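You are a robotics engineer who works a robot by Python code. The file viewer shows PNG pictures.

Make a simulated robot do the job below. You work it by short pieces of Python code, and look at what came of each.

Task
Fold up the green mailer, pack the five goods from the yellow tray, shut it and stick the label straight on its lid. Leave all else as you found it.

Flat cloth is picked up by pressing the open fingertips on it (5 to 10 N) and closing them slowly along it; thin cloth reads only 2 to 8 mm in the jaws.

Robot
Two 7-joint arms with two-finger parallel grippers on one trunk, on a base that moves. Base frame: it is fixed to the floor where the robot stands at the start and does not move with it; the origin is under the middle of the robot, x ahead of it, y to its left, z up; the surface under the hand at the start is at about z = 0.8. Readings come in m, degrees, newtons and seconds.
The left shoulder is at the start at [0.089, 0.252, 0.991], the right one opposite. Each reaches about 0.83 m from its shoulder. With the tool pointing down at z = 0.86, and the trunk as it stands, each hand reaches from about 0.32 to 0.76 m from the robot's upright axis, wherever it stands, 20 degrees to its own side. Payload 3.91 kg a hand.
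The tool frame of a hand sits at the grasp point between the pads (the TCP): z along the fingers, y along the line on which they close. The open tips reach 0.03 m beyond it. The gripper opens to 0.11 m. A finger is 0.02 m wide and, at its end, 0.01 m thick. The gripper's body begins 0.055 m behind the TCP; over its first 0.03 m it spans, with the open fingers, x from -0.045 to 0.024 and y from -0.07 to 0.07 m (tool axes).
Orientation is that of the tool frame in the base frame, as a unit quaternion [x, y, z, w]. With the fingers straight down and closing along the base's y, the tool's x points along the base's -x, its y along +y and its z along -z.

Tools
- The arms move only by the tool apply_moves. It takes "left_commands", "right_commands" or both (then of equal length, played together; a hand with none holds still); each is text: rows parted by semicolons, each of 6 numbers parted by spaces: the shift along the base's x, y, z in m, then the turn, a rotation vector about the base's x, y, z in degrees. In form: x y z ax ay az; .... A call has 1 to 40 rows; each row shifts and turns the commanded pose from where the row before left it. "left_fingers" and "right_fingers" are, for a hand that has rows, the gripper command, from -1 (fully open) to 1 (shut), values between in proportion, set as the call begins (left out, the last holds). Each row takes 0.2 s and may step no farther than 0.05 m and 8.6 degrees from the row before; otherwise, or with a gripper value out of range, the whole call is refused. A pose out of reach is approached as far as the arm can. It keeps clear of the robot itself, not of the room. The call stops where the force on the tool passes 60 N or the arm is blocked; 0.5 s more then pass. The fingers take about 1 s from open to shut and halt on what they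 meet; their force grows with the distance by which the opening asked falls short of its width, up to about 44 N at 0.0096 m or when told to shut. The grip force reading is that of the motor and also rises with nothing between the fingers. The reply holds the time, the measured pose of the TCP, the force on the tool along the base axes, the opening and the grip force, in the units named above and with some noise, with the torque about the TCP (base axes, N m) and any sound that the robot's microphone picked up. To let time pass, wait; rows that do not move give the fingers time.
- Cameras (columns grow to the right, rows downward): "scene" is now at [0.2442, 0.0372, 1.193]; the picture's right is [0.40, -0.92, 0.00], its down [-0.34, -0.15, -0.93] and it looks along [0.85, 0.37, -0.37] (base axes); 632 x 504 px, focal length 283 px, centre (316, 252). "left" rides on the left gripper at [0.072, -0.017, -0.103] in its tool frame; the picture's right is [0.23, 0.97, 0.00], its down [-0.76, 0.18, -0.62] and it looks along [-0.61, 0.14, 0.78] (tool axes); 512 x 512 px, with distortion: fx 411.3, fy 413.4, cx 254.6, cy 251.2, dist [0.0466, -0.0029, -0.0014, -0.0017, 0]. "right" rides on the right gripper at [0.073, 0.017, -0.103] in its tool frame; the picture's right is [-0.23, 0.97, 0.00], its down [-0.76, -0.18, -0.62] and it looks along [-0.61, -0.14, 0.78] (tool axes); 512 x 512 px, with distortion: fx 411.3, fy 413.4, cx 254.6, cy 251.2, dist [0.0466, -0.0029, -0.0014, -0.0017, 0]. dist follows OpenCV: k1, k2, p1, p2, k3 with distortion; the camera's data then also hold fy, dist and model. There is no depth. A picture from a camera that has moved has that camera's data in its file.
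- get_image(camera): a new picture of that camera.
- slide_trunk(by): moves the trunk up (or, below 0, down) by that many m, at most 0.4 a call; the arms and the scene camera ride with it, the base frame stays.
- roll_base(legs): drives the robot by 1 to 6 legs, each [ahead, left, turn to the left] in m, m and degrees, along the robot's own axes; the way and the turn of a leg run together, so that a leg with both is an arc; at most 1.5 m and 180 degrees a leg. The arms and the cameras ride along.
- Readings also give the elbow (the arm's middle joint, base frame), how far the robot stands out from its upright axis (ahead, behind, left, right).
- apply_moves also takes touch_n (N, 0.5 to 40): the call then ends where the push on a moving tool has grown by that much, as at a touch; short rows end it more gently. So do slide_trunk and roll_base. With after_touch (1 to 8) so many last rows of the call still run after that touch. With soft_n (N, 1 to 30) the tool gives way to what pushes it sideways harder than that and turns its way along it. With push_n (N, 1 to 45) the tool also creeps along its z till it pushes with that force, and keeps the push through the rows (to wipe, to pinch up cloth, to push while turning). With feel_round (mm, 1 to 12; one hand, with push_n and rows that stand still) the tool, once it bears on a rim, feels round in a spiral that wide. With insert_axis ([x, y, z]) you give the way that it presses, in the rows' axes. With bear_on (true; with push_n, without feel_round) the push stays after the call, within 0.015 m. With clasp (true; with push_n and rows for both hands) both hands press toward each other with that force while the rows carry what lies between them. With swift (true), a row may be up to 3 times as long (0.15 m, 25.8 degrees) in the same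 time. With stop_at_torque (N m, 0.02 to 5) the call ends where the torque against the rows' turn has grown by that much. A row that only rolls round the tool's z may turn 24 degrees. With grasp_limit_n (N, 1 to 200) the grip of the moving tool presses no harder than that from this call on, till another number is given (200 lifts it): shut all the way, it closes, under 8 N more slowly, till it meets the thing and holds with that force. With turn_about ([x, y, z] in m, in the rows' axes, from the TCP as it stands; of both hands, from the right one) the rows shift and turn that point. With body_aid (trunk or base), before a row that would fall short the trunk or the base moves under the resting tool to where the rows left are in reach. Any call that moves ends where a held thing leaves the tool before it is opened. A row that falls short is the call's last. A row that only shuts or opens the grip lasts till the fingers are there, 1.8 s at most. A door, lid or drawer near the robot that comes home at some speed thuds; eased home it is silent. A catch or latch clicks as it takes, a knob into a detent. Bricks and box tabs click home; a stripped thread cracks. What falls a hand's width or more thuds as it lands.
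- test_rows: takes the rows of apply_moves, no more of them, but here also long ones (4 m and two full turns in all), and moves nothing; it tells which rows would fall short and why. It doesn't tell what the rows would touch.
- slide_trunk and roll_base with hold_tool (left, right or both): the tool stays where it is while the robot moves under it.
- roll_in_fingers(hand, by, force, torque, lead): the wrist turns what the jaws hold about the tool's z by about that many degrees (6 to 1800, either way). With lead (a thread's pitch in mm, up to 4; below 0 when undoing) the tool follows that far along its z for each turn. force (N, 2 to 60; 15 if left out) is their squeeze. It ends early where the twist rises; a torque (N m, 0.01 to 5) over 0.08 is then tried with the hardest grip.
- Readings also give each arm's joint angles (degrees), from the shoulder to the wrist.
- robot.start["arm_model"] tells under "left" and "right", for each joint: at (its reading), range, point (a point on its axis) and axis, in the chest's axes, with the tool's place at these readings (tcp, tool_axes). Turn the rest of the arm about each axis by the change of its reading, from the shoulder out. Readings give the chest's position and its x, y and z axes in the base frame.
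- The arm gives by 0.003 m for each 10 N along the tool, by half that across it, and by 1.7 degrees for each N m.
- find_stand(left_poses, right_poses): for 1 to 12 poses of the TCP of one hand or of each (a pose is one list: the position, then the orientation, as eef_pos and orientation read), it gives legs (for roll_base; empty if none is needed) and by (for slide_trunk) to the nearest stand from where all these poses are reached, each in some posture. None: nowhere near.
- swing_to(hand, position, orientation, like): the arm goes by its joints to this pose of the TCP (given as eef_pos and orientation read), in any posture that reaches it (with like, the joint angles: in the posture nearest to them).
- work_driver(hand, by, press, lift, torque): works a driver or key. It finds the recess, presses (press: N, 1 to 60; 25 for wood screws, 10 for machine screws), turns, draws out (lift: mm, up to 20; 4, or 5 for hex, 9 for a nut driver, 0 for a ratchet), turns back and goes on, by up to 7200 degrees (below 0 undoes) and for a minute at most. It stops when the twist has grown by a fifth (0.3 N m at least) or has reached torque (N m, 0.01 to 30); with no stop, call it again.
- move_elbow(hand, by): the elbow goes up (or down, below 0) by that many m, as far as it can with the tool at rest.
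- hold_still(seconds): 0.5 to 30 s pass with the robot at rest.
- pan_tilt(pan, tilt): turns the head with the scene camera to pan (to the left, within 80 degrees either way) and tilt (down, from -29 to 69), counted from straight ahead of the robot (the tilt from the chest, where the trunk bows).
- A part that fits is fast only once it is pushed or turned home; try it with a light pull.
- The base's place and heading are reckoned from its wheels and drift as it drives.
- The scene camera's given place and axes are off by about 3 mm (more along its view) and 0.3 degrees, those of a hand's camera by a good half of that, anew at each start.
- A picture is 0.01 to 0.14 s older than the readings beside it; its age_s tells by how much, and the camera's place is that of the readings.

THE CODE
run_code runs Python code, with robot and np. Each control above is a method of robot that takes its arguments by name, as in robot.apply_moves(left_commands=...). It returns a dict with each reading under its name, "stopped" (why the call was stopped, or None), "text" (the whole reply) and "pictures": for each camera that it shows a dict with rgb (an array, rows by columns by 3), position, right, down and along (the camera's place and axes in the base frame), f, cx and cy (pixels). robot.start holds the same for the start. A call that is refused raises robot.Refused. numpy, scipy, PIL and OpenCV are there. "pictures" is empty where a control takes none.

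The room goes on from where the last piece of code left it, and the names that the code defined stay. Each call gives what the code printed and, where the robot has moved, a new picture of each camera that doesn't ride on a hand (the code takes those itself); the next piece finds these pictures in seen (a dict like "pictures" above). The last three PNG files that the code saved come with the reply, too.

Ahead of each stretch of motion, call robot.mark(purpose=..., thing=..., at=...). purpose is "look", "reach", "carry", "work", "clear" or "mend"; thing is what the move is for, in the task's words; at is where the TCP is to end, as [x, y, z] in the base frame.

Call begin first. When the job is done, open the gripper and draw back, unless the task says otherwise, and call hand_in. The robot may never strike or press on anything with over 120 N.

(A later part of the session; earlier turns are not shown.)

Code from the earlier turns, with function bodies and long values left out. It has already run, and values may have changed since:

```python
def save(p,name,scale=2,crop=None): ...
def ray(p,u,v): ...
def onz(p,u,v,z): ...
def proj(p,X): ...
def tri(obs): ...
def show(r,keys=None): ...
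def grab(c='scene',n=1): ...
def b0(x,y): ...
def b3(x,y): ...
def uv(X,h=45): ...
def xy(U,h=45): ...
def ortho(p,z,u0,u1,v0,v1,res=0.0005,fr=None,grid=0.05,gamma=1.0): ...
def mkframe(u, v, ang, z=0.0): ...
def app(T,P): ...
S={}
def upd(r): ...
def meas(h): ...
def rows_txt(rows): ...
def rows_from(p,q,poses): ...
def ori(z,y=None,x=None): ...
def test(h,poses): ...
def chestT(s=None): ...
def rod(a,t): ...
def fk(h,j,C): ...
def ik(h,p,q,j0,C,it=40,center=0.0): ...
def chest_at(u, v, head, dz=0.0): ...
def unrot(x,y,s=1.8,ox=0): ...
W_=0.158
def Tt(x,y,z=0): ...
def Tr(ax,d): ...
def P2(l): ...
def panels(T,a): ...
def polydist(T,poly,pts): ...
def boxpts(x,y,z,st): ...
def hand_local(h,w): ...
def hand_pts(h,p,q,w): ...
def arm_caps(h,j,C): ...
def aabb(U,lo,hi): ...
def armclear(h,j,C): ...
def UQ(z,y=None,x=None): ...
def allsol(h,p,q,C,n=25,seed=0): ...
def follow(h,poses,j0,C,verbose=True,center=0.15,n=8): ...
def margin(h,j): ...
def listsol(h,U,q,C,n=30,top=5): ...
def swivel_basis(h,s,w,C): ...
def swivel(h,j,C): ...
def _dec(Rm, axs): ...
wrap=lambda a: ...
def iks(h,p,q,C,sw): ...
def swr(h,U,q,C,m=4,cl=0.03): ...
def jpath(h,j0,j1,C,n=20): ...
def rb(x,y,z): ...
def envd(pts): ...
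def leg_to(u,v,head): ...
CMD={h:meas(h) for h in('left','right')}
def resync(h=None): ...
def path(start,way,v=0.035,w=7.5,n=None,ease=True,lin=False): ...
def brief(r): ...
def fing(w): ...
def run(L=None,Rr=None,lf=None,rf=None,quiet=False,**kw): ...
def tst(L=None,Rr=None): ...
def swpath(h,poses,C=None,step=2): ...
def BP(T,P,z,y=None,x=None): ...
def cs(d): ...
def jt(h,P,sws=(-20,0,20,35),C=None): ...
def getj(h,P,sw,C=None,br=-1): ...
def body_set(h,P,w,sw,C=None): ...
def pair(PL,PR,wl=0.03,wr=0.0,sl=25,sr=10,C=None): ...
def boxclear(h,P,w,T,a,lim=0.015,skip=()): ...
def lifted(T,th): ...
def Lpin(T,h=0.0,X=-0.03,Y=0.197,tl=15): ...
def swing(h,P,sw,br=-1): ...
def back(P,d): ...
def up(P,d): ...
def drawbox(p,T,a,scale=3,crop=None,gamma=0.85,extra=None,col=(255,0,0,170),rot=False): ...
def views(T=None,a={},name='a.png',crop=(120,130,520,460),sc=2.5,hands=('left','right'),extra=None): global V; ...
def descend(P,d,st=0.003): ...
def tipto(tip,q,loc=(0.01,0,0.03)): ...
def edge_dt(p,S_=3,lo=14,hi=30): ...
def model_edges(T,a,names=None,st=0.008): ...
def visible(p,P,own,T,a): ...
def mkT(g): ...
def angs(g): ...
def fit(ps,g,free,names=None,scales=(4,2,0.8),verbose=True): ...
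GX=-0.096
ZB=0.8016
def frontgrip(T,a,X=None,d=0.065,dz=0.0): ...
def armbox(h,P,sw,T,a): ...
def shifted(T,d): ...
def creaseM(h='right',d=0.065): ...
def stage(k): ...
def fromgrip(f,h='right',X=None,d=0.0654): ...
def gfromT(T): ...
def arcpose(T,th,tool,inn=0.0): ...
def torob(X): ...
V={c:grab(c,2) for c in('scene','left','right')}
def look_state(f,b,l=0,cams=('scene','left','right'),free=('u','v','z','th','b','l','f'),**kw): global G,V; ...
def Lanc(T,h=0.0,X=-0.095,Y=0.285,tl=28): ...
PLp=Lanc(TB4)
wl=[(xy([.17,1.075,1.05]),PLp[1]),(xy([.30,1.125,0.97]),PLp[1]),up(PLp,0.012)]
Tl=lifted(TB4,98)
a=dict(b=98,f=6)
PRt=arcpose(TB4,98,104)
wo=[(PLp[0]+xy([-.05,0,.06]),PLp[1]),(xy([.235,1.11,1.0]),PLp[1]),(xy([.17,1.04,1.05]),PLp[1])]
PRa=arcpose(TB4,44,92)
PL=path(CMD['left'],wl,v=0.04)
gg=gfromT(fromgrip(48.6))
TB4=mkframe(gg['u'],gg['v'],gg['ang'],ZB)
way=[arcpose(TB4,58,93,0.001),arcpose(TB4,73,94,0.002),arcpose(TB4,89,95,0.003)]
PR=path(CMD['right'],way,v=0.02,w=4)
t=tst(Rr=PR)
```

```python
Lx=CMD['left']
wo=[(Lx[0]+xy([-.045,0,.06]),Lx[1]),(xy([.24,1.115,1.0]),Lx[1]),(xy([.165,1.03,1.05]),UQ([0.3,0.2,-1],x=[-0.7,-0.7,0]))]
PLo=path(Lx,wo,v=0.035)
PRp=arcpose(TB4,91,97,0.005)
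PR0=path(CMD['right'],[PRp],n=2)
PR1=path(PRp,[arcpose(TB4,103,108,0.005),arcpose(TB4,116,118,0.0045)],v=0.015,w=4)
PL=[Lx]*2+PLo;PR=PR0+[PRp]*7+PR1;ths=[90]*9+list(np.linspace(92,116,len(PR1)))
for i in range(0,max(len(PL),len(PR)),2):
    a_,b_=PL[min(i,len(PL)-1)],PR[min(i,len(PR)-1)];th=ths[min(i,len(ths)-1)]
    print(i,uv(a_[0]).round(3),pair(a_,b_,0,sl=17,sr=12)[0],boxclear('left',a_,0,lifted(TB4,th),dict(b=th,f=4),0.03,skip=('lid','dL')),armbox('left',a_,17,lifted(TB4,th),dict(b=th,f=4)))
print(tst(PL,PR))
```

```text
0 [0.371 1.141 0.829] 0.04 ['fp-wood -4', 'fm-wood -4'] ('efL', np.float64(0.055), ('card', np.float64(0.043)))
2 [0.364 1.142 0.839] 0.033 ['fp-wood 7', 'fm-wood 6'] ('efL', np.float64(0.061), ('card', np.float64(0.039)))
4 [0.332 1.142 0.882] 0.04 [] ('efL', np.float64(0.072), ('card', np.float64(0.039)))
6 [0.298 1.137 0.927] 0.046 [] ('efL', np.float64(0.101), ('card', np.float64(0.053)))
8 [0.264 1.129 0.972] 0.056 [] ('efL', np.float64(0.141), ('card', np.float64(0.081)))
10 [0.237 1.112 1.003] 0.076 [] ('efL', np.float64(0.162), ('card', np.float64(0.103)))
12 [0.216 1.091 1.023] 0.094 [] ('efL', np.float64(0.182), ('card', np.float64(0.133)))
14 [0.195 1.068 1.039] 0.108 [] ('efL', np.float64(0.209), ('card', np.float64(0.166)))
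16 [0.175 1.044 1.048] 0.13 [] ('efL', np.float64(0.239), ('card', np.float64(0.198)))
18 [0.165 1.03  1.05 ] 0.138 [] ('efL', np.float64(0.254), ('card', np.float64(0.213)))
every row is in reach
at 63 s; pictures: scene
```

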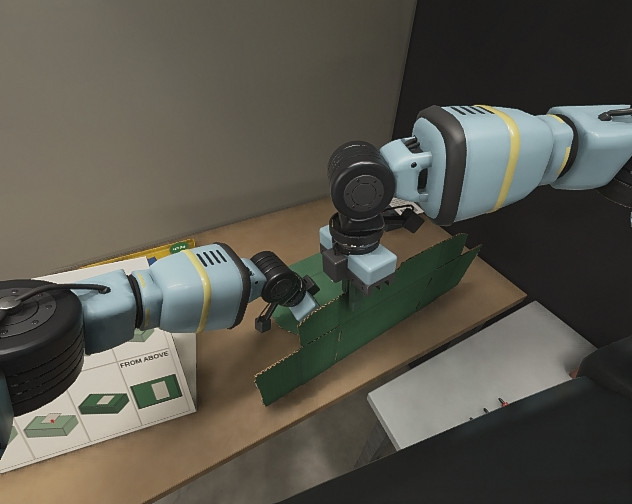

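```python
PLo=path(Lx,[up(Lx,0.012)]+wo,v=0.035);PL=[Lx]*2+PLo;PR=PR0+[PRp]*8+PR1
robot.mark(purpose="work",thing="green mailer: fold the back wall",at=list(PR[-1][0]))
r=run(PL,PR);print('M',creaseM());look_state(3,116,0)
```

```text
t=67.8 stopped=None
 l [0.1641 1.03   1.0494] dcmd [-0.9  0.  -0.6] 0.3deg F(uv) [-0.4 -0.6 -0.3] T(uv) [-0.01 -0.03 -0.03] w 0.0002 ff 0.0 | j [ 142.   30. -114.  129.   91.  -55.   63.] sw 26 card 0.214
 r [0.3745 1.1097 0.9999] dcmd [ 1.1 -2.   2.6] 0.2deg F(uv) [ 1.5 -2.9  6.2] T(uv) [-0.13  0.13 -0.01] w 0.0026 ff 26.5 | j [ 118.   19. -106.   72.  117. -102.  -53.] sw 15 card 0.222
 EXTRA: left joints allow a turn about the tool's z of: [230.0, -110.0] | right joints allow a turn about the tool's z of: [240.0, -120.0] chest z 1.196
M 0.24071950673720904
{'u': 0.492, 'v': 0.863, 'ang': 4.967, 'th': 115.111, 'z': -0.003, 'f': 3.0, 'b': 116.0, 'l': 0.0}
{'u': 0.4915, 'v': 0.8706, 'z': 0.0001, 'th': 112.4, 'b': 110.7, 'l': -6.3, 'f': 5.7} med 25.07 inl 0.12 947
at 68 s; pictures: scene, a.png
```

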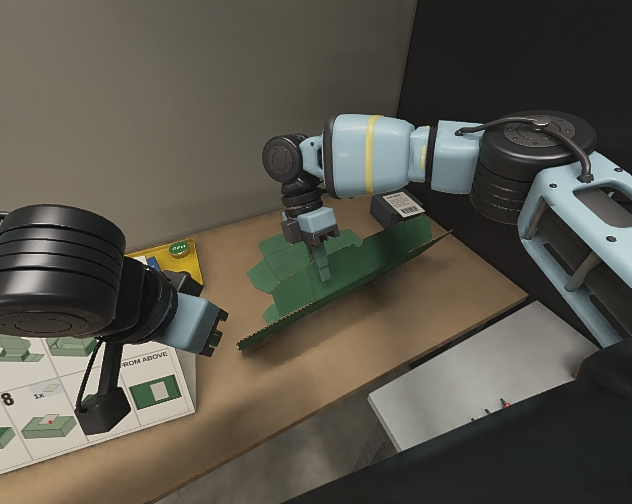

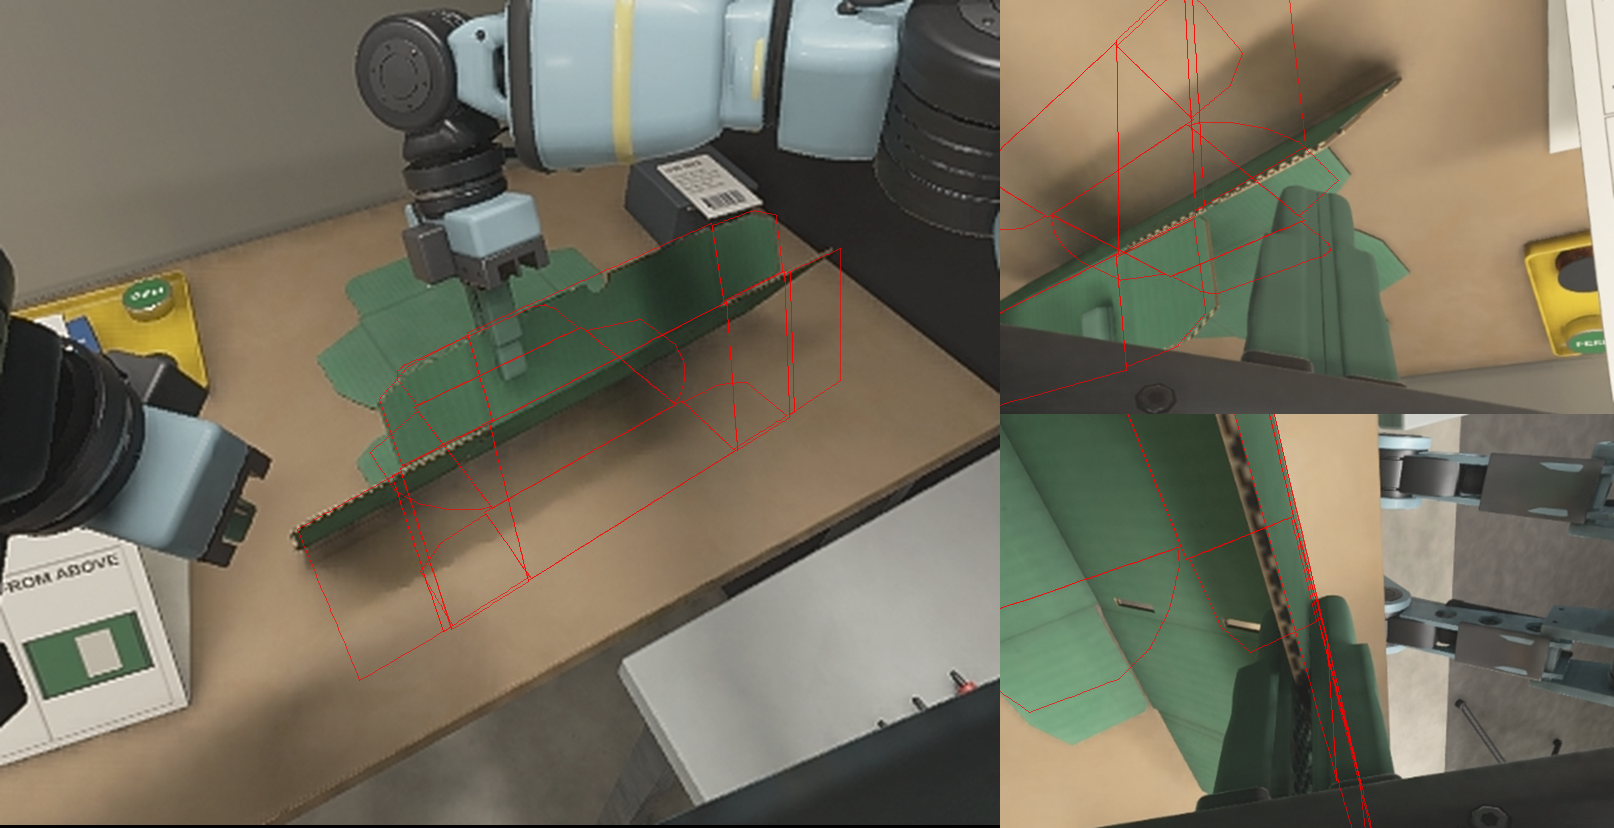

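```python
g=gfromT(fromgrip(54));g.update(f=54,b=64,l=0);print({k:round(float(v),3) for k,v in g.items()})
G=fit([V['scene'],V['left'],V['right']],g,['u','v','z','th','b','l','f'],scales=(4,2,1));views(mkT(G),angs(G))
F=panels(mkT(G),angs(G))['front'][0];print('TCP in wall frame',app(np.linalg.inv(F),meas('right')[0]),F[:3,:3].T@meas('right')[1].apply([0,0,1]))
```

```text
{'u': 0.48, 'v': 0.999, 'ang': 4.967, 'th': 64.11, 'z': -0.002, 'f': 54.0, 'b': 64.0, 'l': 0.0}
{'u': 0.4859, 'v': 1.0106, 'z': 0.0088, 'th': 59.4, 'b': 43.0, 'l': 17.5, 'f': 54.0} med 1.58 inl 0.37 1070
TCP in wall frame [-0.1024 -0.0613  0.007 ] [-0.0016  0.9967 -0.0816]
at 68 s; pictures: a.png
```

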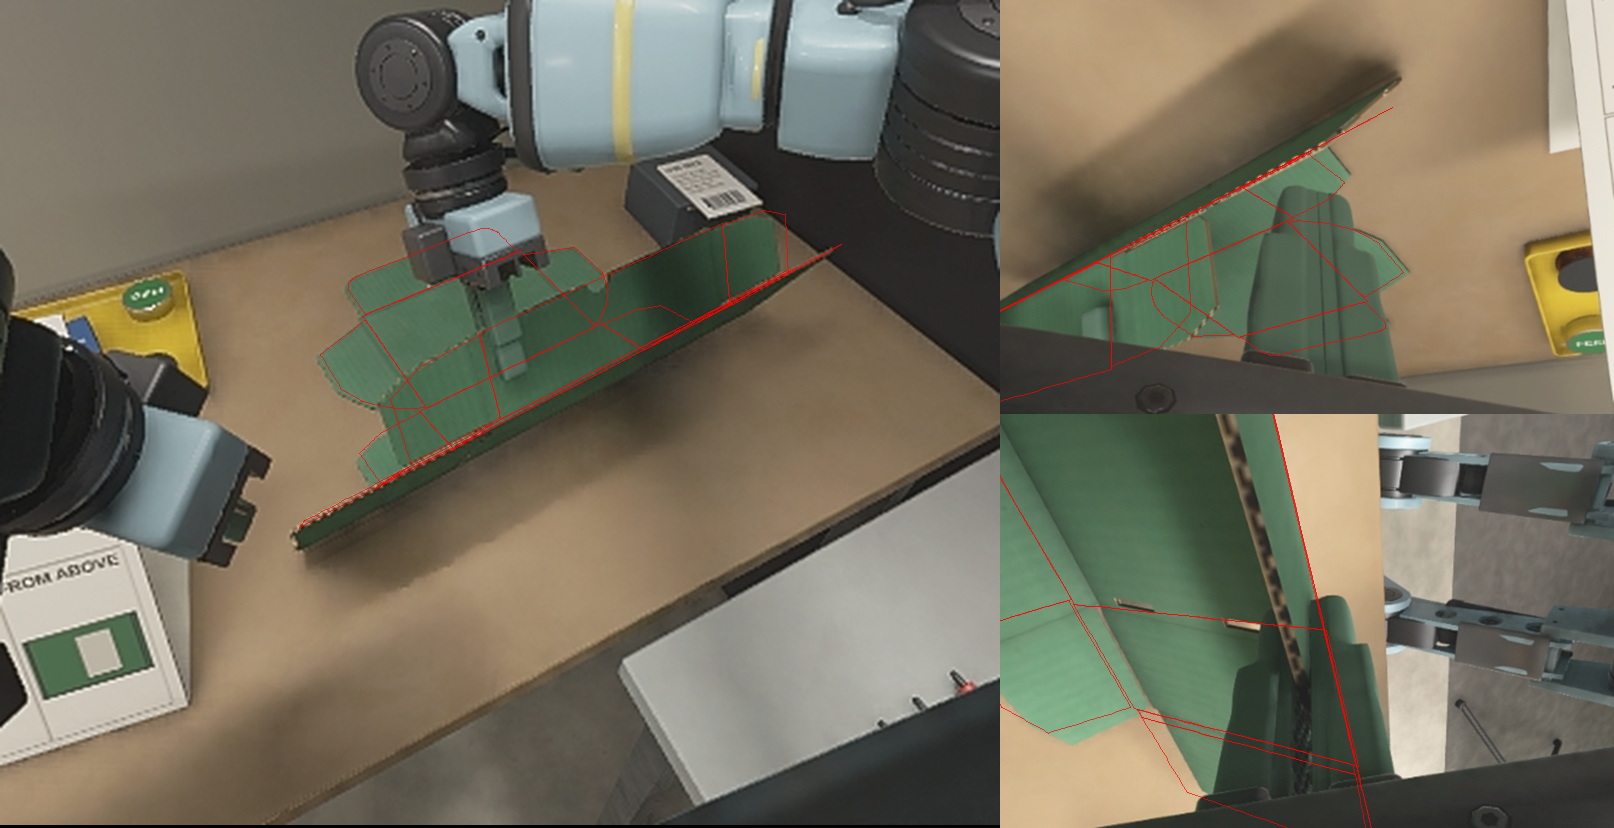

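```python
TB5=mkframe(0.485,0.885,4.9,ZB)
way=[arcpose(shifted(TB5,xy([0,0.06,0])),64,108,-0.003),arcpose(TB5,64,110,-0.001)]
PR=path(CMD['right'],way,v=0.03,w=5)
PR+=path(PR[-1],[arcpose(TB5,72,120,0.004),arcpose(TB5,84,124,0.007)],v=0.012,w=4)
t=tst(Rr=PR);print(t,len(PR));swpath('right',PR,step=5);swpath('right',[arcpose(TB5,100,122,0.007),arcpose(TB5,117,120,0.007)],step=1)
if t.startswith('every'):
    robot.mark(purpose="mend",thing="green mailer: fold the back wall, which slid",at=list(PR[-1][0]))
    r=run(Rr=PR+[PR[-1]]*2);print('M',creaseM());look_state(40,84,0,free=('v','th','f'))
```

```text
every row is in reach 15
   r .........#|#|#####..... [0.381 1.012 1.008]
   r ..........|#|#####..... [0.378 1.013 1.005]
   r ..........|.|#####..... [0.374 1.055 1.006]
   r ..........|.|#####..... [0.371 1.095 1.006]
   r ..........|.|#####..... [0.367 1.135 0.993]
t=71.2 stopped=None
 l [0.164  1.03   1.0495] dcmd [-1.  -0.  -0.5] 0.2deg F(uv) [ 0.6 -0.6 -0.9] T(uv) [-0.    0.03  0.  ] w 0.0002 ff 0.1 | j [ 142.   30. -114.  129.   90.  -55.   63.] sw 27 card 0.215
 r [0.3751 1.0548 1.0097] dcmd [ 1.  -0.1  3.7] 1.0deg F(uv) [ 2.5 -1.1 10.3] T(uv) [-0.35  0.08  0.03] w 0.0026 ff 27.6 | j [ 118.   24. -106.   84.  123. -104.  -46.] sw 14 card 0.224
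 EXTRA: right joints allow a turn about the tool's z of: [240.0, -130.0] chest z 1.199
M 0.10705379475732399
{'u': 0.487, 'v': 0.883, 'ang': 5.14, 'th': 84.934, 'z': -0.003, 'f': 40.0, 'b': 84.0, 'l': 0.0}
{'v': 0.8877, 'th': 83.2, 'f': 42.6} med 2.28 inl 0.36 1163
at 71 s; pictures: scene, a.png
```

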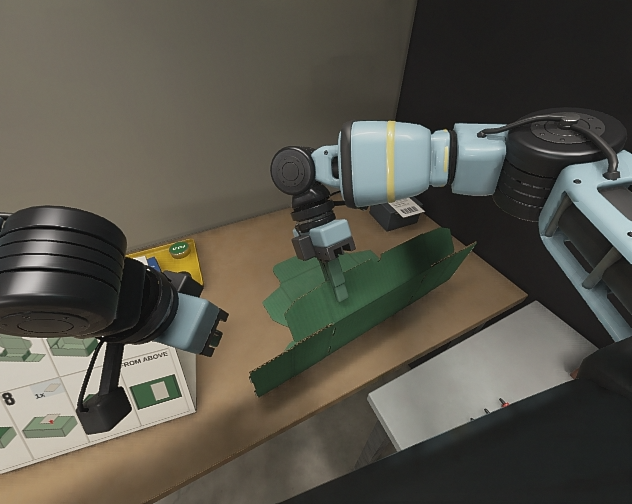

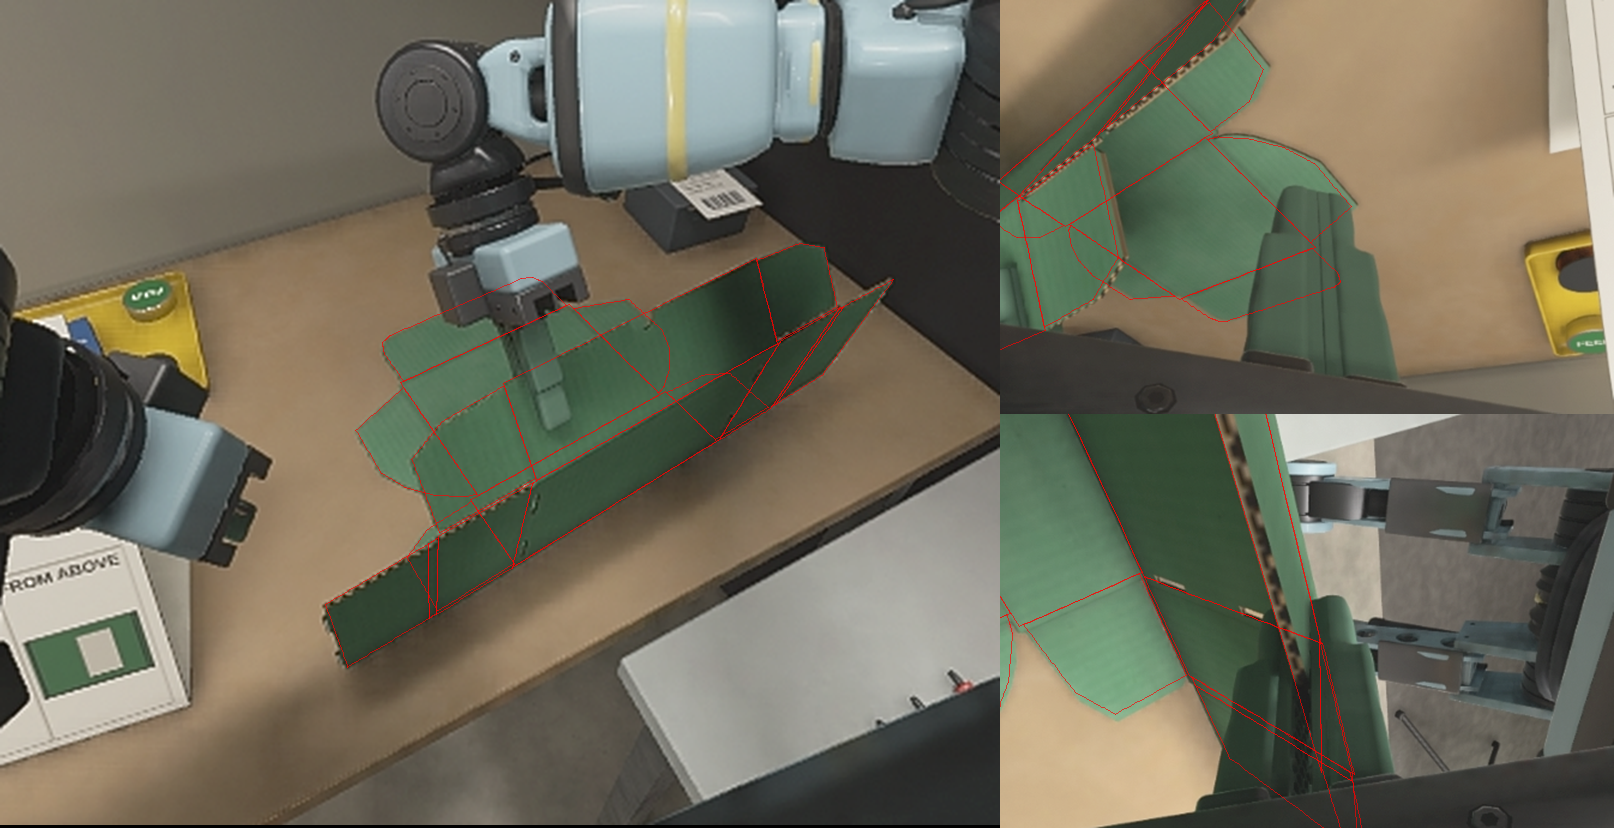

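```python
robot.mark(purpose="work",thing="green mailer: fold the back wall",at=list(arcpose(TB5,117,121,0.007)[0]))
r=run(Rr=path(CMD['right'],[arcpose(TB5,92,124,0.0078),arcpose(TB5,100,123,0.0078)],v=0.012,ease=False));print('M',creaseM())
if S['right_contact_force'][2]>7:
    r=run(Rr=path(CMD['right'],[arcpose(TB5,109,122,0.0076),arcpose(TB5,118,121,0.007)],v=0.012,ease=False)+[arcpose(TB5,118,121,0.007)]*3);print('M',creaseM())
look_state(5,116,0,free=('v','th','f'))
```

```text
t=72.4 stopped=None
 l [0.1631 1.0308 1.0519] dcmd [-1.9  0.8  1.9] 0.2deg F(uv) [-0.4 -0.5  0.2] T(uv) [ 0.01  0.   -0.04] w 0.0002 ff 0.0 | j [ 142.   30. -114.  129.   91.  -55.   63.] sw 26 card 0.214
 r [0.37   1.0943 1.0096] dcmd [-0.6 -1.4  5.2] 1.3deg F(uv) [-1.7 -0.4 10.1] T(uv) [-0.4   0.09 -0.04] w 0.0028 ff 27.0 | j [ 118.   18. -107.   71.  122. -106.  -52.] sw 16 card 0.217
 EXTRA: right joints allow a turn about the tool's z of: [240.0, -120.0] chest z 1.196
M -0.008864432489038171
t=73.8 stopped=None
 l [0.1634 1.0307 1.0519] dcmd [-1.6  0.7  1.9] 0.2deg F(uv) [-0.4 -0.6  0.2] T(uv) [0.01 0.01 0.03] w 0.0002 ff 0.0 | j [ 142.   30. -114.  129.   91.  -55.   63.] sw 26 card 0.215
 r [0.3668 1.1387 0.9974] dcmd [-0.1  0.2  6.4] 0.8deg F(uv) [-1.   2.4 11.3] T(uv) [-0.37  0.05 -0.05] w 0.0028 ff 26.4 | j [ 116.   12. -106.   56.  118. -108.  -60.] sw 15 card 0.214
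 EXTRA: right joints allow a turn about the tool's z of: [240.0, -110.0] chest z 1.196
M -0.11913054663023122
{'u': 0.486, 'v': 0.885, 'ang': 5.197, 'th': 116.779, 'z': -0.001, 'f': 5.0, 'b': 116.0, 'l': 0.0}
{'v': 0.8882, 'th': 114.9, 'f': 6.7} med 2.95 inl 0.36 940
at 74 s; pictures: scene, a.png
```

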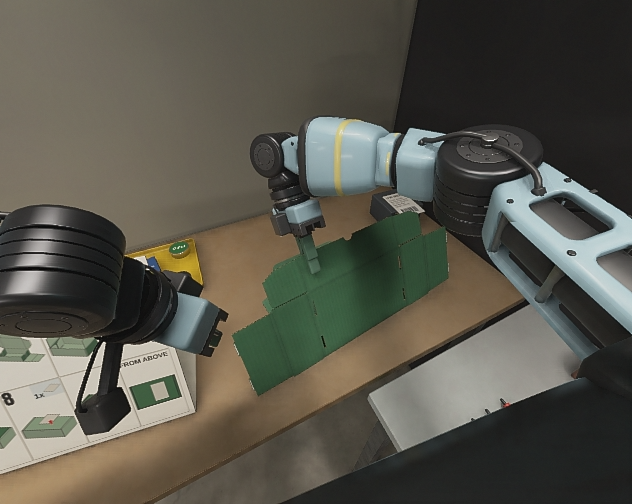

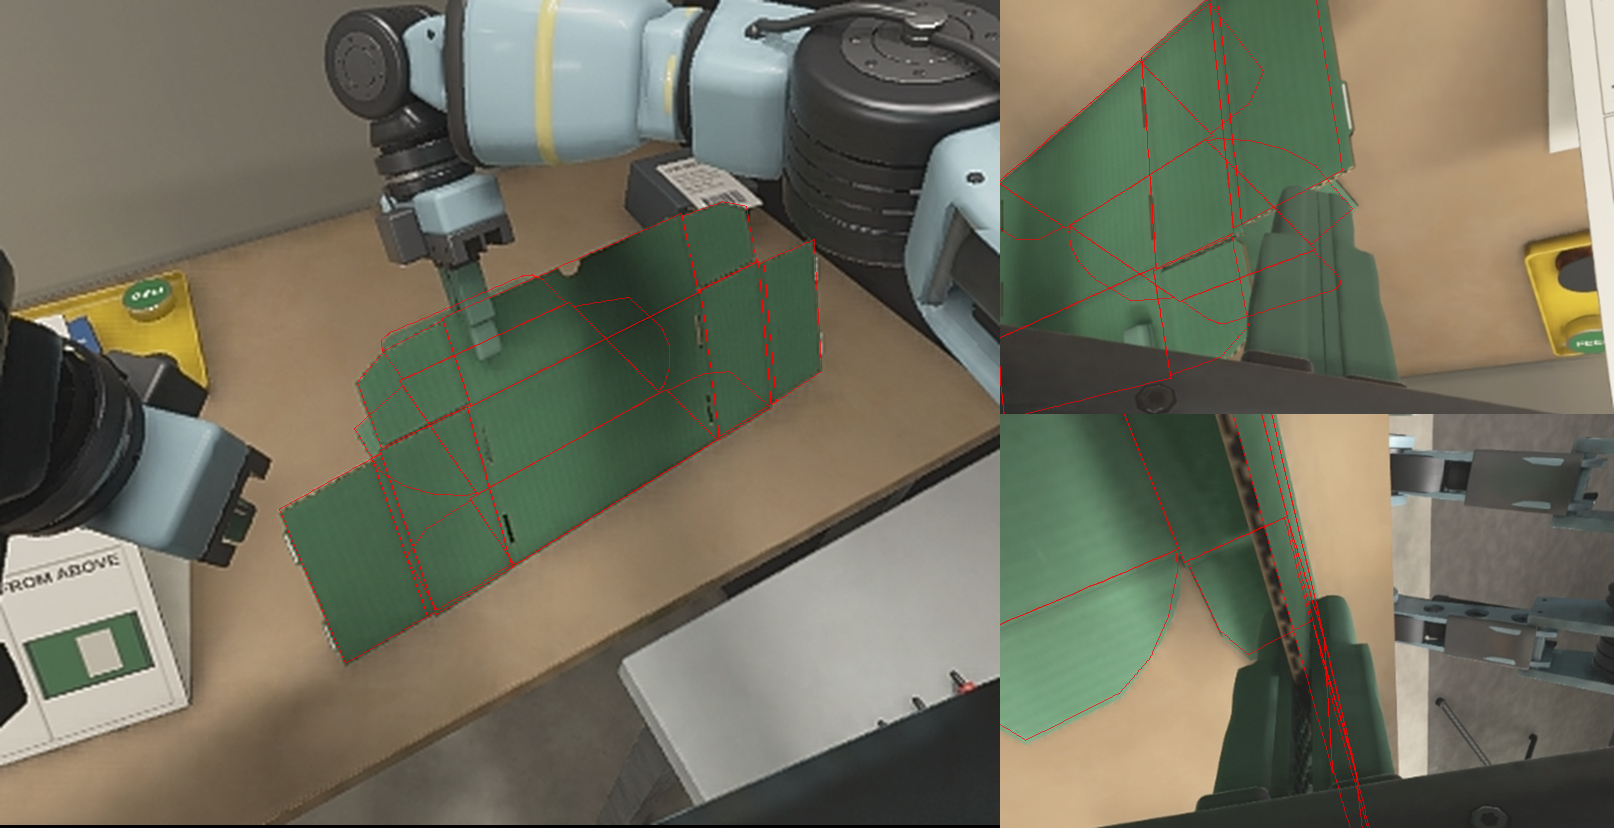

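```python
def stick(T,tip,az,tilt,xh):
    """tip: centre of the finger tips; az: direction (box XY, deg) the hand leans to; tilt from vertical"""
    c,s=cs(tilt);z=np.array([-s*cs(az)[0],-s*cs(az)[1],-c]);return BP(T,np.array(tip)-0.03*z,z,x=xh)
def touchpose(T,pt,n,az,tilt,xh,w=0.0,gap=0.0015):
    """finger tips placed so that they touch the plane (pt,n) from side n"""
    P=stick(T,pt,az,tilt,xh);Rl=T[:3,:3].T@P[1].as_matrix();n=np.array(n,float)
    cor=np.array([[sx*.01,sy*(w/2+.009),0] for sx in(1,-1) for sy in(1,-1)])@Rl.T
    return stick(T,np.array(pt)+n*(gap-(cor@n).min()),az,tilt,xh)
def earpose(T,side,front,e,az,tilt,xh,rho=0.053,z=0.032,gap=0.0015):
    s=-1 if side=='L' else 1;f=1 if front else -1;c,sn=cs(e)
    pt=[s*(.118+rho*c),(0 if front else W_)+f*rho*sn,z];return touchpose(T,pt,[s*sn,-f*c,0],az,tilt,xh,gap=gap)
TW=mkframe(0.50,0.97,12,ZB);A0=dict(f=90,b=90)
PRh=frontgrip(TW,90,X=0.075,d=0.06);print(swr('right',uv(PRh[0]),PRh[1],chestT()),swr('right',uv(frontgrip(TW,110)[0]),frontgrip(TW,110)[1],chestT()))
def chk(h,P,T,a,w=0,skip=(),other=None,lim=0.02,sw=20,tag=''):
    j=getj(h,P,sw);o=(pair(P,other,w,0) if h=='left' else pair(other,P,0,w))[0] if other is not None else None
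    print(tag,uv(P[0]).round(3),swr(h,uv(P[0]),P[1],chestT()),None if j is None else j[4:].round(0),o,boxclear(h,P,w,T,a,lim,skip))
for e,az,tl,xh in((0,178,42,[-.6,-.5,-.6]),(30,185,42,[-.6,-.5,-.6]),(60,198,42,[-.6,-.5,-.6]),(90,210,42,[-.5,-.6,-.6]),(110,215,42,[-.5,-.6,-.6])):
    chk('left',earpose(TW,'L',False,e,az,tl,xh),TW,{**A0,'ebL':e},skip=('ebL',),other=PRh,tag='b%d'%e)
for e in(0,45,90,110):
    chk('left',earpose(TW,'L',True,e,205,30,[0,-1,0]),TW,{**A0,'ebL':90,'efL':e},skip=('efL',),other=PRh,tag='f%d'%e)
A1={**A0,'ebL':90,'efL':90}
for xh in([0,-1,0],[0,1,0]):
    chk('left',stick(TW,[-.262,.008,-.022],185,42,xh),TW,A1,other=PRh,tag='scoop')
    chk('left',stick(TW,[-.21,.035,.09],180,42,xh),TW,{**A1,'wL':45},skip=('iL',),other=PRh,tag='w45')
    chk('left',stick(TW,[-.125,.035,.125],180,30,xh),TW,{**A1,'wL':90},skip=('iL',),other=PRh,tag='w90')
    chk('left',stick(TW,[-.10,.035,.085],180,0,xh),TW,{**A1,'wL':90,'s1L':85},w=0.06,skip=('iL','sL','wL'),other=PRh,tag='strad')
    chk('left',stick(TW,[-.118,.035,.02],180,0,xh),TW,{**A1,'wL':90,'s1L':90,'s2L':90},w=0.01,skip=('iL','sL','wL','efL'),other=PRh,tag='pinch')
```

```text
......#bbb|#|###XXX.... ........##|#|####......
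b0 [0.277 1.1   0.856] ##########|#|####...... [ 56. -20.  65.] 0.222 ['body-dL 9']
b30 [0.286 1.067 0.856] ##########|#|####...... [ 33. -29.  90.] 0.207 []
b60 [0.307 1.043 0.856] ##########|#|#####..... [ 25. -45. 104.] 0.181 []
b90 [0.336 1.032 0.856] ##########|#|#####..... [ 28. -56. 115.] 0.147 []
b110 [0.356 1.034 0.856] ##########|#|####...... [ 31. -59. 114.] 0.123 ['cam-efL 17']
f0 [0.323 0.914 0.86 ] ##########|#|####...... [ 42. -63. 169.] 0.182 []
f45 [0.321 0.954 0.86 ] ##########|#|####...... [ 43. -59. 162.] 0.176 []
f90 [0.351 0.986 0.86 ] .#########|#|####...... [ 48. -55. 155.] 0.14 []
f110 [0.367 0.991 0.86 ] .#########|#|####...... [ 50. -54. 153.] 0.124 ['fp-ebL 20']
scoop [0.223 0.917 0.802] ##########|#|..#....... [  -5.  -52. -168.] 0.303 ['fp-iL 8', 'fm-iL 1', 'fp-wood 17', 'fm-wood 15', 'body-wood 9']
w45 [0.268 0.956 0.914] ##########|#|#####..... [ 27. -43. 166.] 0.233 []
w90 [0.356 0.975 0.953] ..########|#|######.... [ 67. -46. 142.] 0.134 []
strad [0.395 0.983 0.917] .......###|#|#......... [100. -71. 112.] 0.061 ['fp-efL 20']
pinch [0.377 0.98  0.852] .....#####|#|##........ [ 95. -65. 114.] 0.086 []
scoop [0.223 0.917 0.802] ##########|#|###....... [ -1. -52.   0.] 0.303 ['fp-iL 1', 'fm-iL 8', 'fp-wood 15', 'fm-wood 17']
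w45 [0.268 0.956 0.914] ##########|#|#####..... [ 27. -43. -14.] 0.233 []
w90 [0.356 0.975 0.953] ..########|#|######.... [ 67. -46. -38.] 0.134 []
strad [0.395 0.983 0.917] .......###|#|#......... [100. -71. -68.] 0.06 ['cam-lid 13', 'cam-tuck 13', 'fm-efL 20', 'cam-dL 15']
pinch [0.377 0.98  0.852] .....#####|#|##........ [ 95. -65. -66.] 0.085 ['cam-dL 11']
at 74 s; pictures: none, as the robot has not moved
```

```python
def mixT(k): return mkframe(0.486+k*0.014,0.886+k*0.084,5.1+k*6.9,ZB)
way=[arcpose(mixT(0),104,113,0.003),arcpose(mixT(0.05),88,103,0.001),arcpose(mixT(0.3),65,93,0.0005),arcpose(mixT(0.6),42,88,0.0),arcpose(mixT(0.88),20,88,0),arcpose(mixT(1),4,95,0),up(arcpose(mixT(1),0,104),0.0005),up(arcpose(mixT(1),0,111.5),0.0005)]
PR=path(CMD['right'],way,v=0.025,w=5);t=tst(Rr=PR);print(t,len(PR),boxclear('right',PR[-1],0,TW,dict(f=111.5,b=90),0.03,skip=('front','efL')))
if t.startswith('every'):
    robot.mark(purpose="work",thing="green mailer: fold the front wall",at=list(PR[-1][0]))
    r=run(Rr=PR+[PR[-1]]);print('M',creaseM())
    V={c:grab(c,2) for c in('scene','left','right')}
    G=dict(u=.5,v=.97,ang=12,f=110,b=88,l=2);G=fit([V['scene'],V['left'],V['right']],G,['u','v','ang','b','l','f','t'],scales=(4,2,1));views(mkT(G),angs(G))
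```

```text
every row is in reach 18 ['fm-base 30', 'wrist-lid 10', 'wrist-tuck 9', 'wrist-dL 15', 'fm-wood 30']
t=77.7 stopped=None
 l [0.1643 1.0307 1.0522] dcmd [-0.7  0.7  2.2] 0.2deg F(uv) [ 0.  -1.  -0.3] T(uv) [-0.04 -0.01  0.02] w 0.0002 ff 0.1 | j [ 142.   29. -114.  129.   91.  -54.   63.] sw 27 card 0.215
 r [0.4024 0.9711 0.8617] dcmd [ 1.3 -2.4 -1.2] 0.1deg F(uv) [0.6 0.1 0.9] T(uv) [ 0.12  0.15 -0.04] w 0.0022 ff 26.7 | j [ 110.   36. -116.  109.   98.  -78.  -41.] sw 17 bons 0.182
 EXTRA: right joints allow a turn about the tool's z of: [220.0, -130.0] chest z 1.198
M 0.16874449239223244
{'u': 0.5008, 'v': 0.9685, 'ang': 11.7, 'b': 129.1, 'l': -37.2, 'f': 111.5, 't': -1.2} med 4.65 inl 0.37 587
at 78 s; pictures: scene, a.png
```

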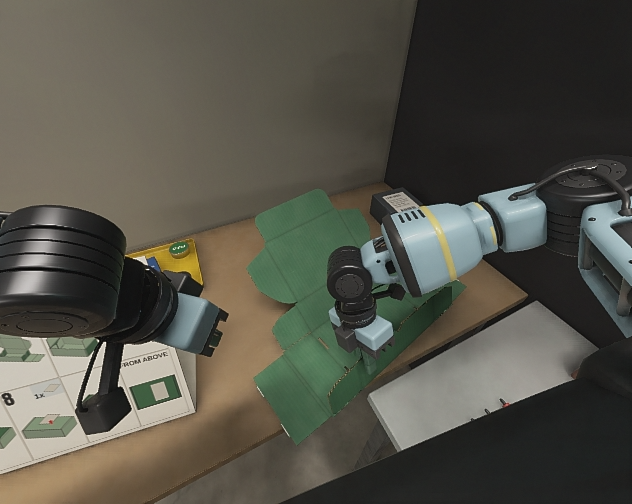

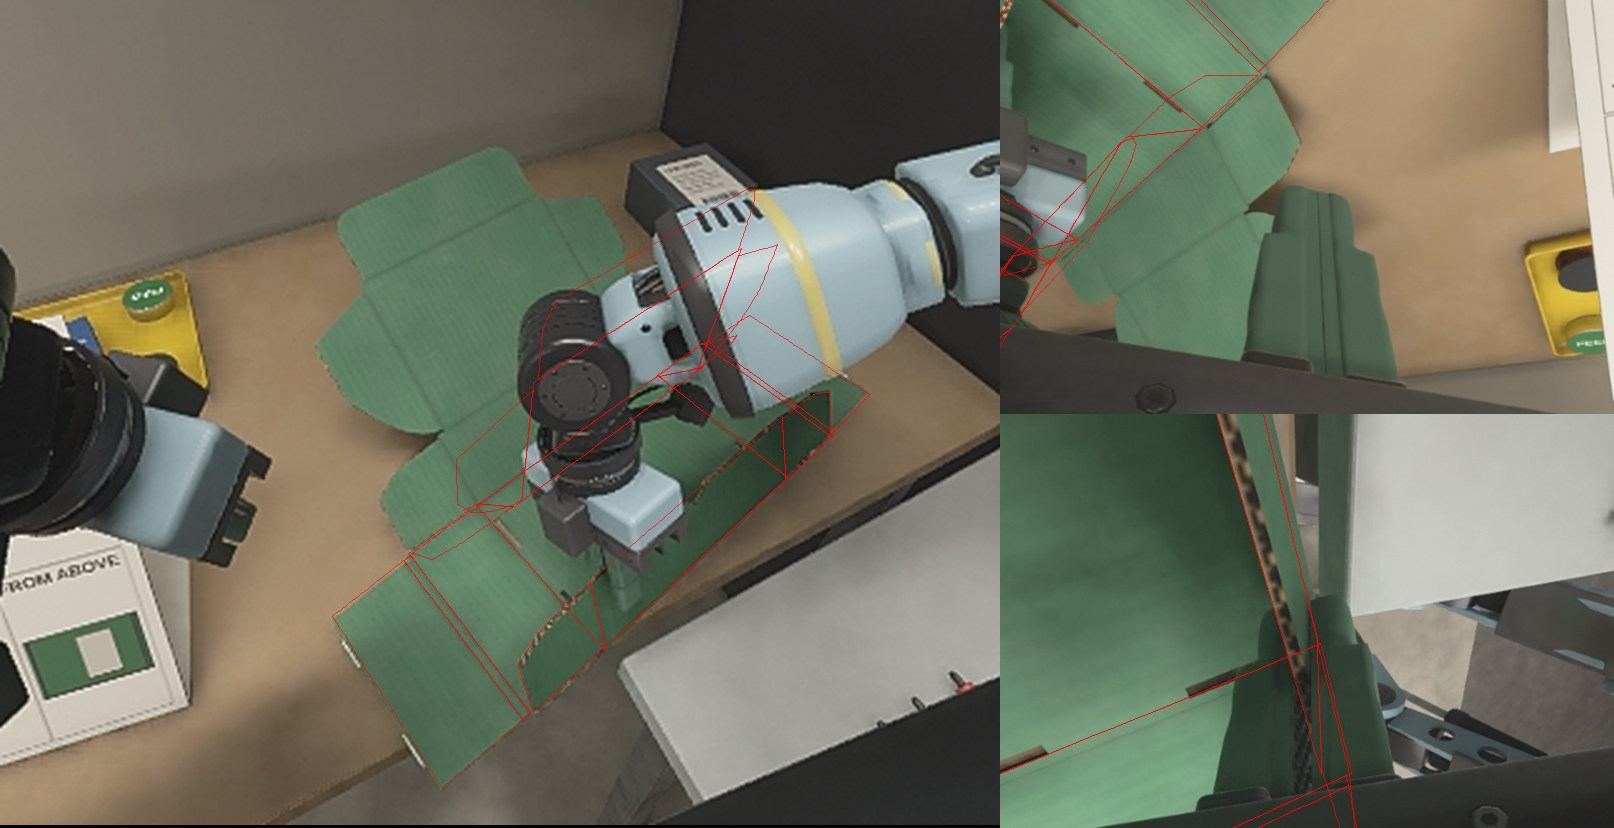

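```python
best=None
for b0 in(30,40,50):
    g=fit([V['scene'],V['left']],dict(u=.5,v=.969,ang=11.8,f=111,b=b0,l=-4),['b','l','t'],scales=(6,3,1))
G=fit([V['scene'],V['left'],V['right']],g,['u','v','ang','b','l','f','t'],scales=(2,1));drawbox(V['scene'],mkT(G),angs(G),4,(220,170,500,460)).save('a.png')
```

```text
{'b': 33.2, 'l': 6.1, 't': -4.1} med 4.45 inl 0.36 825
{'b': 33.2, 'l': 6.1, 't': -4.1} med 4.45 inl 0.36 825
{'b': 33.2, 'l': 6.1, 't': -4.1} med 4.45 inl 0.36 825
{'u': 0.5008, 'v': 0.9686, 'ang': 11.9, 'b': 32.2, 'l': 7.4, 'f': 111.6, 't': -3.8} med 4.7 inl 0.37 863
at 78 s; pictures: a.png
```

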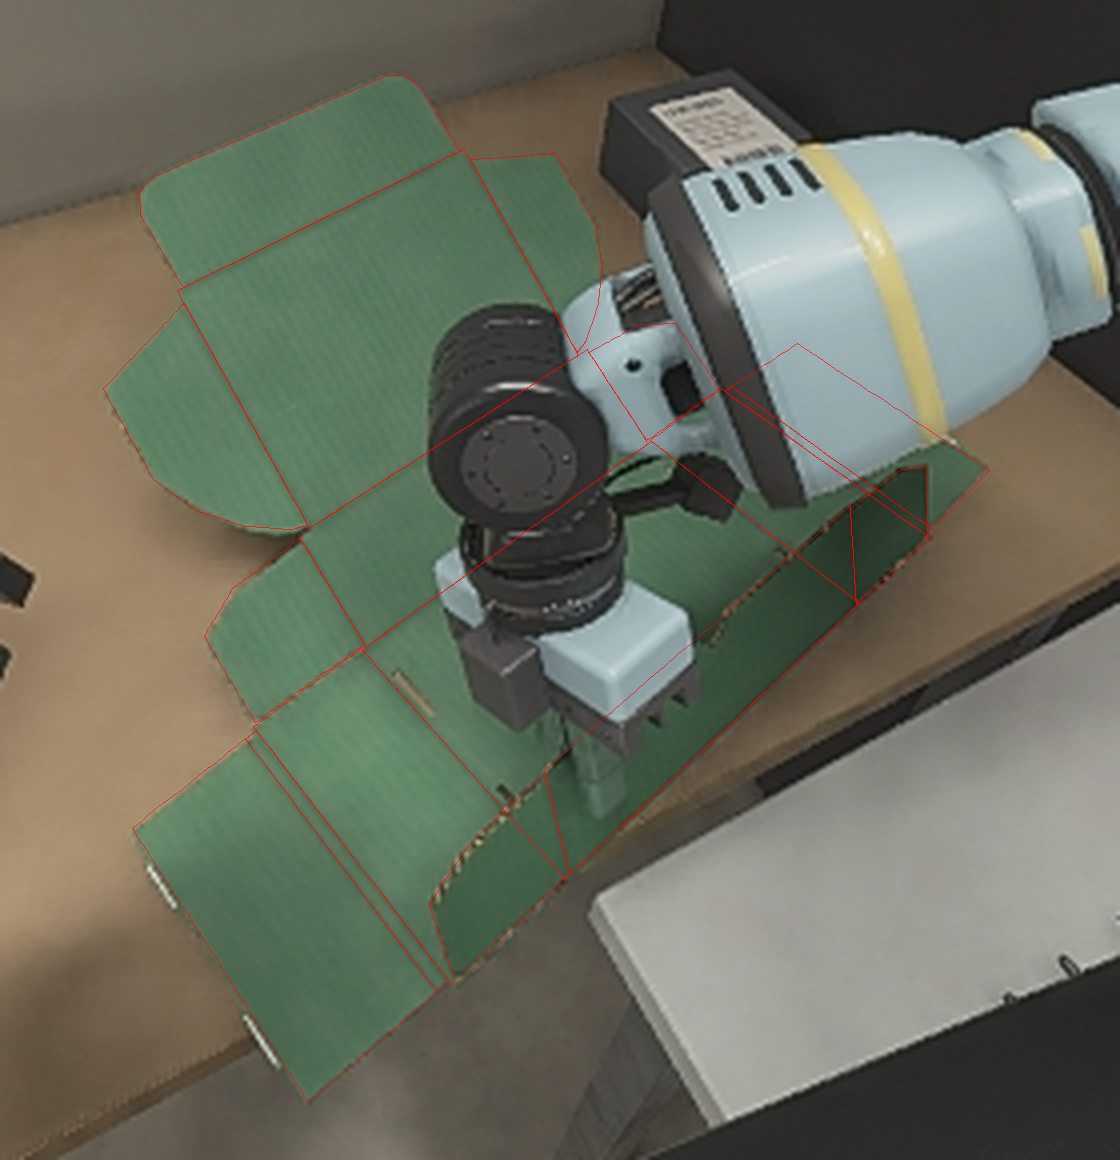

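```python
Ms=[]
for i in range(6):
    r=upd(robot.hold_still(seconds=0.7));Ms.append(creaseM());print(r['t'],uv(S['right_contact_force']).round(2),uv(S['right_ft_torque']).round(3),round(Ms[-1],3))
print(np.mean(Ms));print(r['text'][-400:])
V={c:grab(c,2) for c in('scene','left','right')}
g=fit([V['scene'],V['left']],G,['b','l','t'],scales=(3,1));g=fit([V['left']],G,['b','l'],scales=(3,1));g=fit([V['scene']],G,['b','l','t'],scales=(3,1))
```

```text
78.4 [-0.57 -1.13  0.3 ] [ 0.099  0.156 -0.03 ] 0.196
79.1 [-0.21 -1.48  1.3 ] [0.092 0.148 0.   ] 0.237
79.8 [-0.21  0.49  1.8 ] [0.113 0.184 0.   ] 0.16
80.5 [-0.07 -0.78  1.3 ] [0.071 0.212 0.03 ] 0.189
81.2 [ 0.57 -0.28  0.5 ] [0.092 0.148 0.03 ] 0.156
81.9 [-0.14  0.57  0.5 ] [0.106 0.134 0.01 ] 0.108
0.17435466086576945
 26.7
right_joint angles: [110.5, 35.5, -116.5, 109.2, 98.1, -78.3, -40.8]
right_elbow: [1.0852, 0.1974, 1.1732]
trunk travel left (down, up): [-0.448, 0.067]
robot x, y, heading: [0.5663, 0.3404, 35.9]
stands out: [0.487, 0.28, 0.463, 0.497]
chest position: [0.5894, 0.3585, 1.198]
chest axes: [[0.7564, 0.548, -0.3572], [-0.5867, 0.8098, 0.0], [0.2893, 0.2096, 0.934]]
head pan, tilt: [-18.1, 44.1]
{'b': 33.2, 'l': 5.5, 't': -0.2} med 3.76 inl 0.36 820
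{'b': 26.5, 'l': 66.4} med 15.8 inl 0.12 243
{'b': 32.0, 'l': 6.9, 't': 0.4} med 1.16 inl 0.48 581
at 82 s; pictures: scene
```

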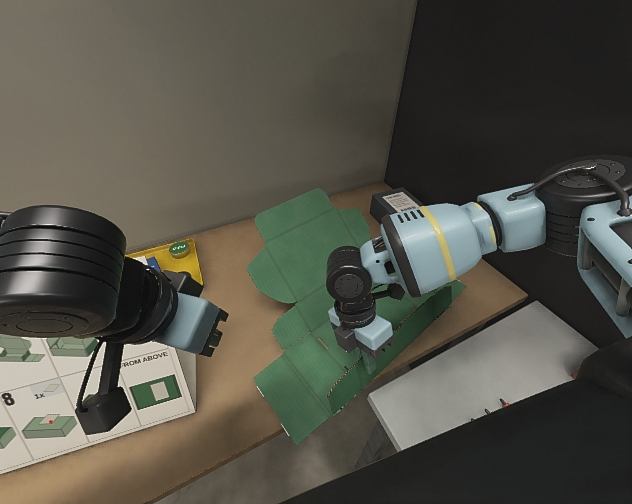

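```python
G=dict(u=0.5008,v=0.9686,ang=11.9,b=32,l=7,f=111);TW=mkT(G);A=dict(b=32,l=7,f=90)
XL=[-.6,-.5,-.6]
def presspose(T,XY,az,tilt,xh,dz=0.0,w=0.0): return touchpose(T,[XY[0],XY[1],0.0015+dz],[0,0,1],az,tilt,xh,w=w,gap=0)
PLp=presspose(TW,(-.18,.11),190,33,XL)
PRu=up(frontgrip(TW,88,d=0.0654),0.0005)
PL=path(CMD['left'],[up(PLp,0.07),up(PLp,0.008)],v=0.035)
PR=path(CMD['right'],[up(frontgrip(TW,100,d=0.0654),0.0005),PRu],w=5)
chk('left',PLp,TW,A,skip=('wL','sL','iL'),other=PRu,lim=0.03)
for i in range(0,len(PL),2): print(pair(PL[i],PR[min(i,len(PR)-1)],0,0)[0],boxclear('left',PL[i],0,TW,A,0.025))
t=tst(PL,PR);print(t)
if t.startswith('every'):
    robot.mark(purpose="reach",thing="green mailer: hold it down",at=list(PLp[0]))
    r=run(PL,PR,quiet=True);print('M',creaseM())
    r=run(L=path(CMD['left'],[up(PLp,-0.0035)],n=3)+[up(PLp,-0.0035)]*2);print('M',creaseM())
```

```text
[0.287 1.033 0.835] ##########|#|#####..... [ 40. -40.  90.] 0.029 ['fp-wood 1', 'fm-wood 4']
0.115 []
0.062 []
0.048 []
0.03 []
0.028 ['fp-wL 20', 'fm-wL 22', 'fp-sL 20', 'fm-sL 23', 'fp-iL 22', 'fp-wood 20', 'fm-wood 22']
every row is in reach
M 0.17316320066451169
t=85.8 stopped=None
 l [0.2881 1.0345 0.8338] dcmd [1.2 1.5 2.1] 0.6deg F(uv) [-2.3  0.4  5.2] T(uv) [0.06 0.06 0.  ] w 0.0002 ff 0.0 | j [ 106.   11. -121.  107.   41.  -41.   87.] sw 18 card 0.083
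 r [0.4092 0.947  0.867 ] dcmd [ 1.9  0.5 -0.5] 0.1deg F(uv) [ 0.2 -0.1 -0.8] T(uv) [ 0.05  0.02 -0.05] w 0.0022 ff 27.3 | j [ 112.   48. -120.  131.   69.  -67.  -23.] sw 16 wall 0.136
 EXTRA: left joints allow a turn about the tool's z of: [310.0, -170.0] chest z 1.198
M 0.06203256879771269
at 86 s; pictures: scene
```

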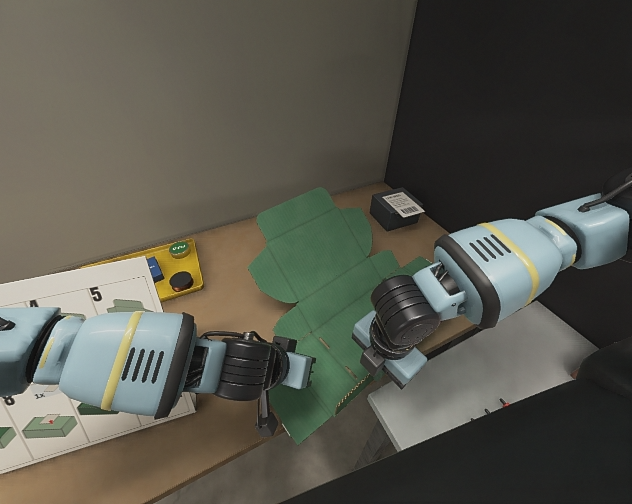

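```python
Pv=lambda X,Y,z,T=None:BP(TW if T is None else T,[X,Y,z+0.03],[0,0,-1],x=[1,0,0])
robot.mark(purpose="reach",thing="green mailer: front wall",at=list(Pv(0.04,-0.005,0.036)[0]))
P1=Pv(GX,-0.003,0.036);P2_=Pv(0.04,-0.005,0.036)
PR=[CMD['right'],CMD['right'],P1,P1]+path(P1,[P2_],v=0.035)
print(tst(Rr=PR))
r=run(Rr=PR,rf=-1.0)
V={c:grab(c,2) for c in('scene','left','right')}
for f0 in(45,65):
    g=fit([V['scene'],V['right']],{**G,'f':f0},['f'],names=('front','efL','efR'),scales=(6,3,1))
G=fit([V['scene'],V['right']],g,['u','v','ang','f','b','l'],scales=(2,1));views(mkT(G),angs(G),crop=(200,160,520,460),sc=3)
```

```text
every row is in reach
t=89.0 stopped=None
 l [0.2885 1.0346 0.8333] dcmd [1.7 1.6 1.6] 0.2deg F(uv) [-0.1  0.5  5.8] T(uv) [ 0.03 -0.01 -0.01] w 0.0002 ff 0.1 | j [ 106.   11. -121.  106.   41.  -41.   87.] sw 18 card 0.082
 r [0.5427 0.9723 0.872 ] dcmd [1.7 0.4 4.4] 0.3deg F(uv) [ 1.2 -0.6 -0.3] T(uv) [0.02 0.04 0.02] w 0.1098 ff 0.2 | j [ 117.   65. -123.  120.   78.  -66.  -54.] sw 18 wall 0.086
 EXTRA: right joints allow a turn about the tool's z of: [220.0, -120.0] chest z 1.199
{'f': 62.2} med 0.38 inl 0.79 111
{'f': 62.2} med 0.38 inl 0.79 111
{'u': 0.5037, 'v': 0.9695, 'ang': 12.1, 'f': 61.7, 'b': 34.8, 'l': 5.8} med 1.8 inl 0.42 695
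at 89 s; pictures: scene, a.png
```

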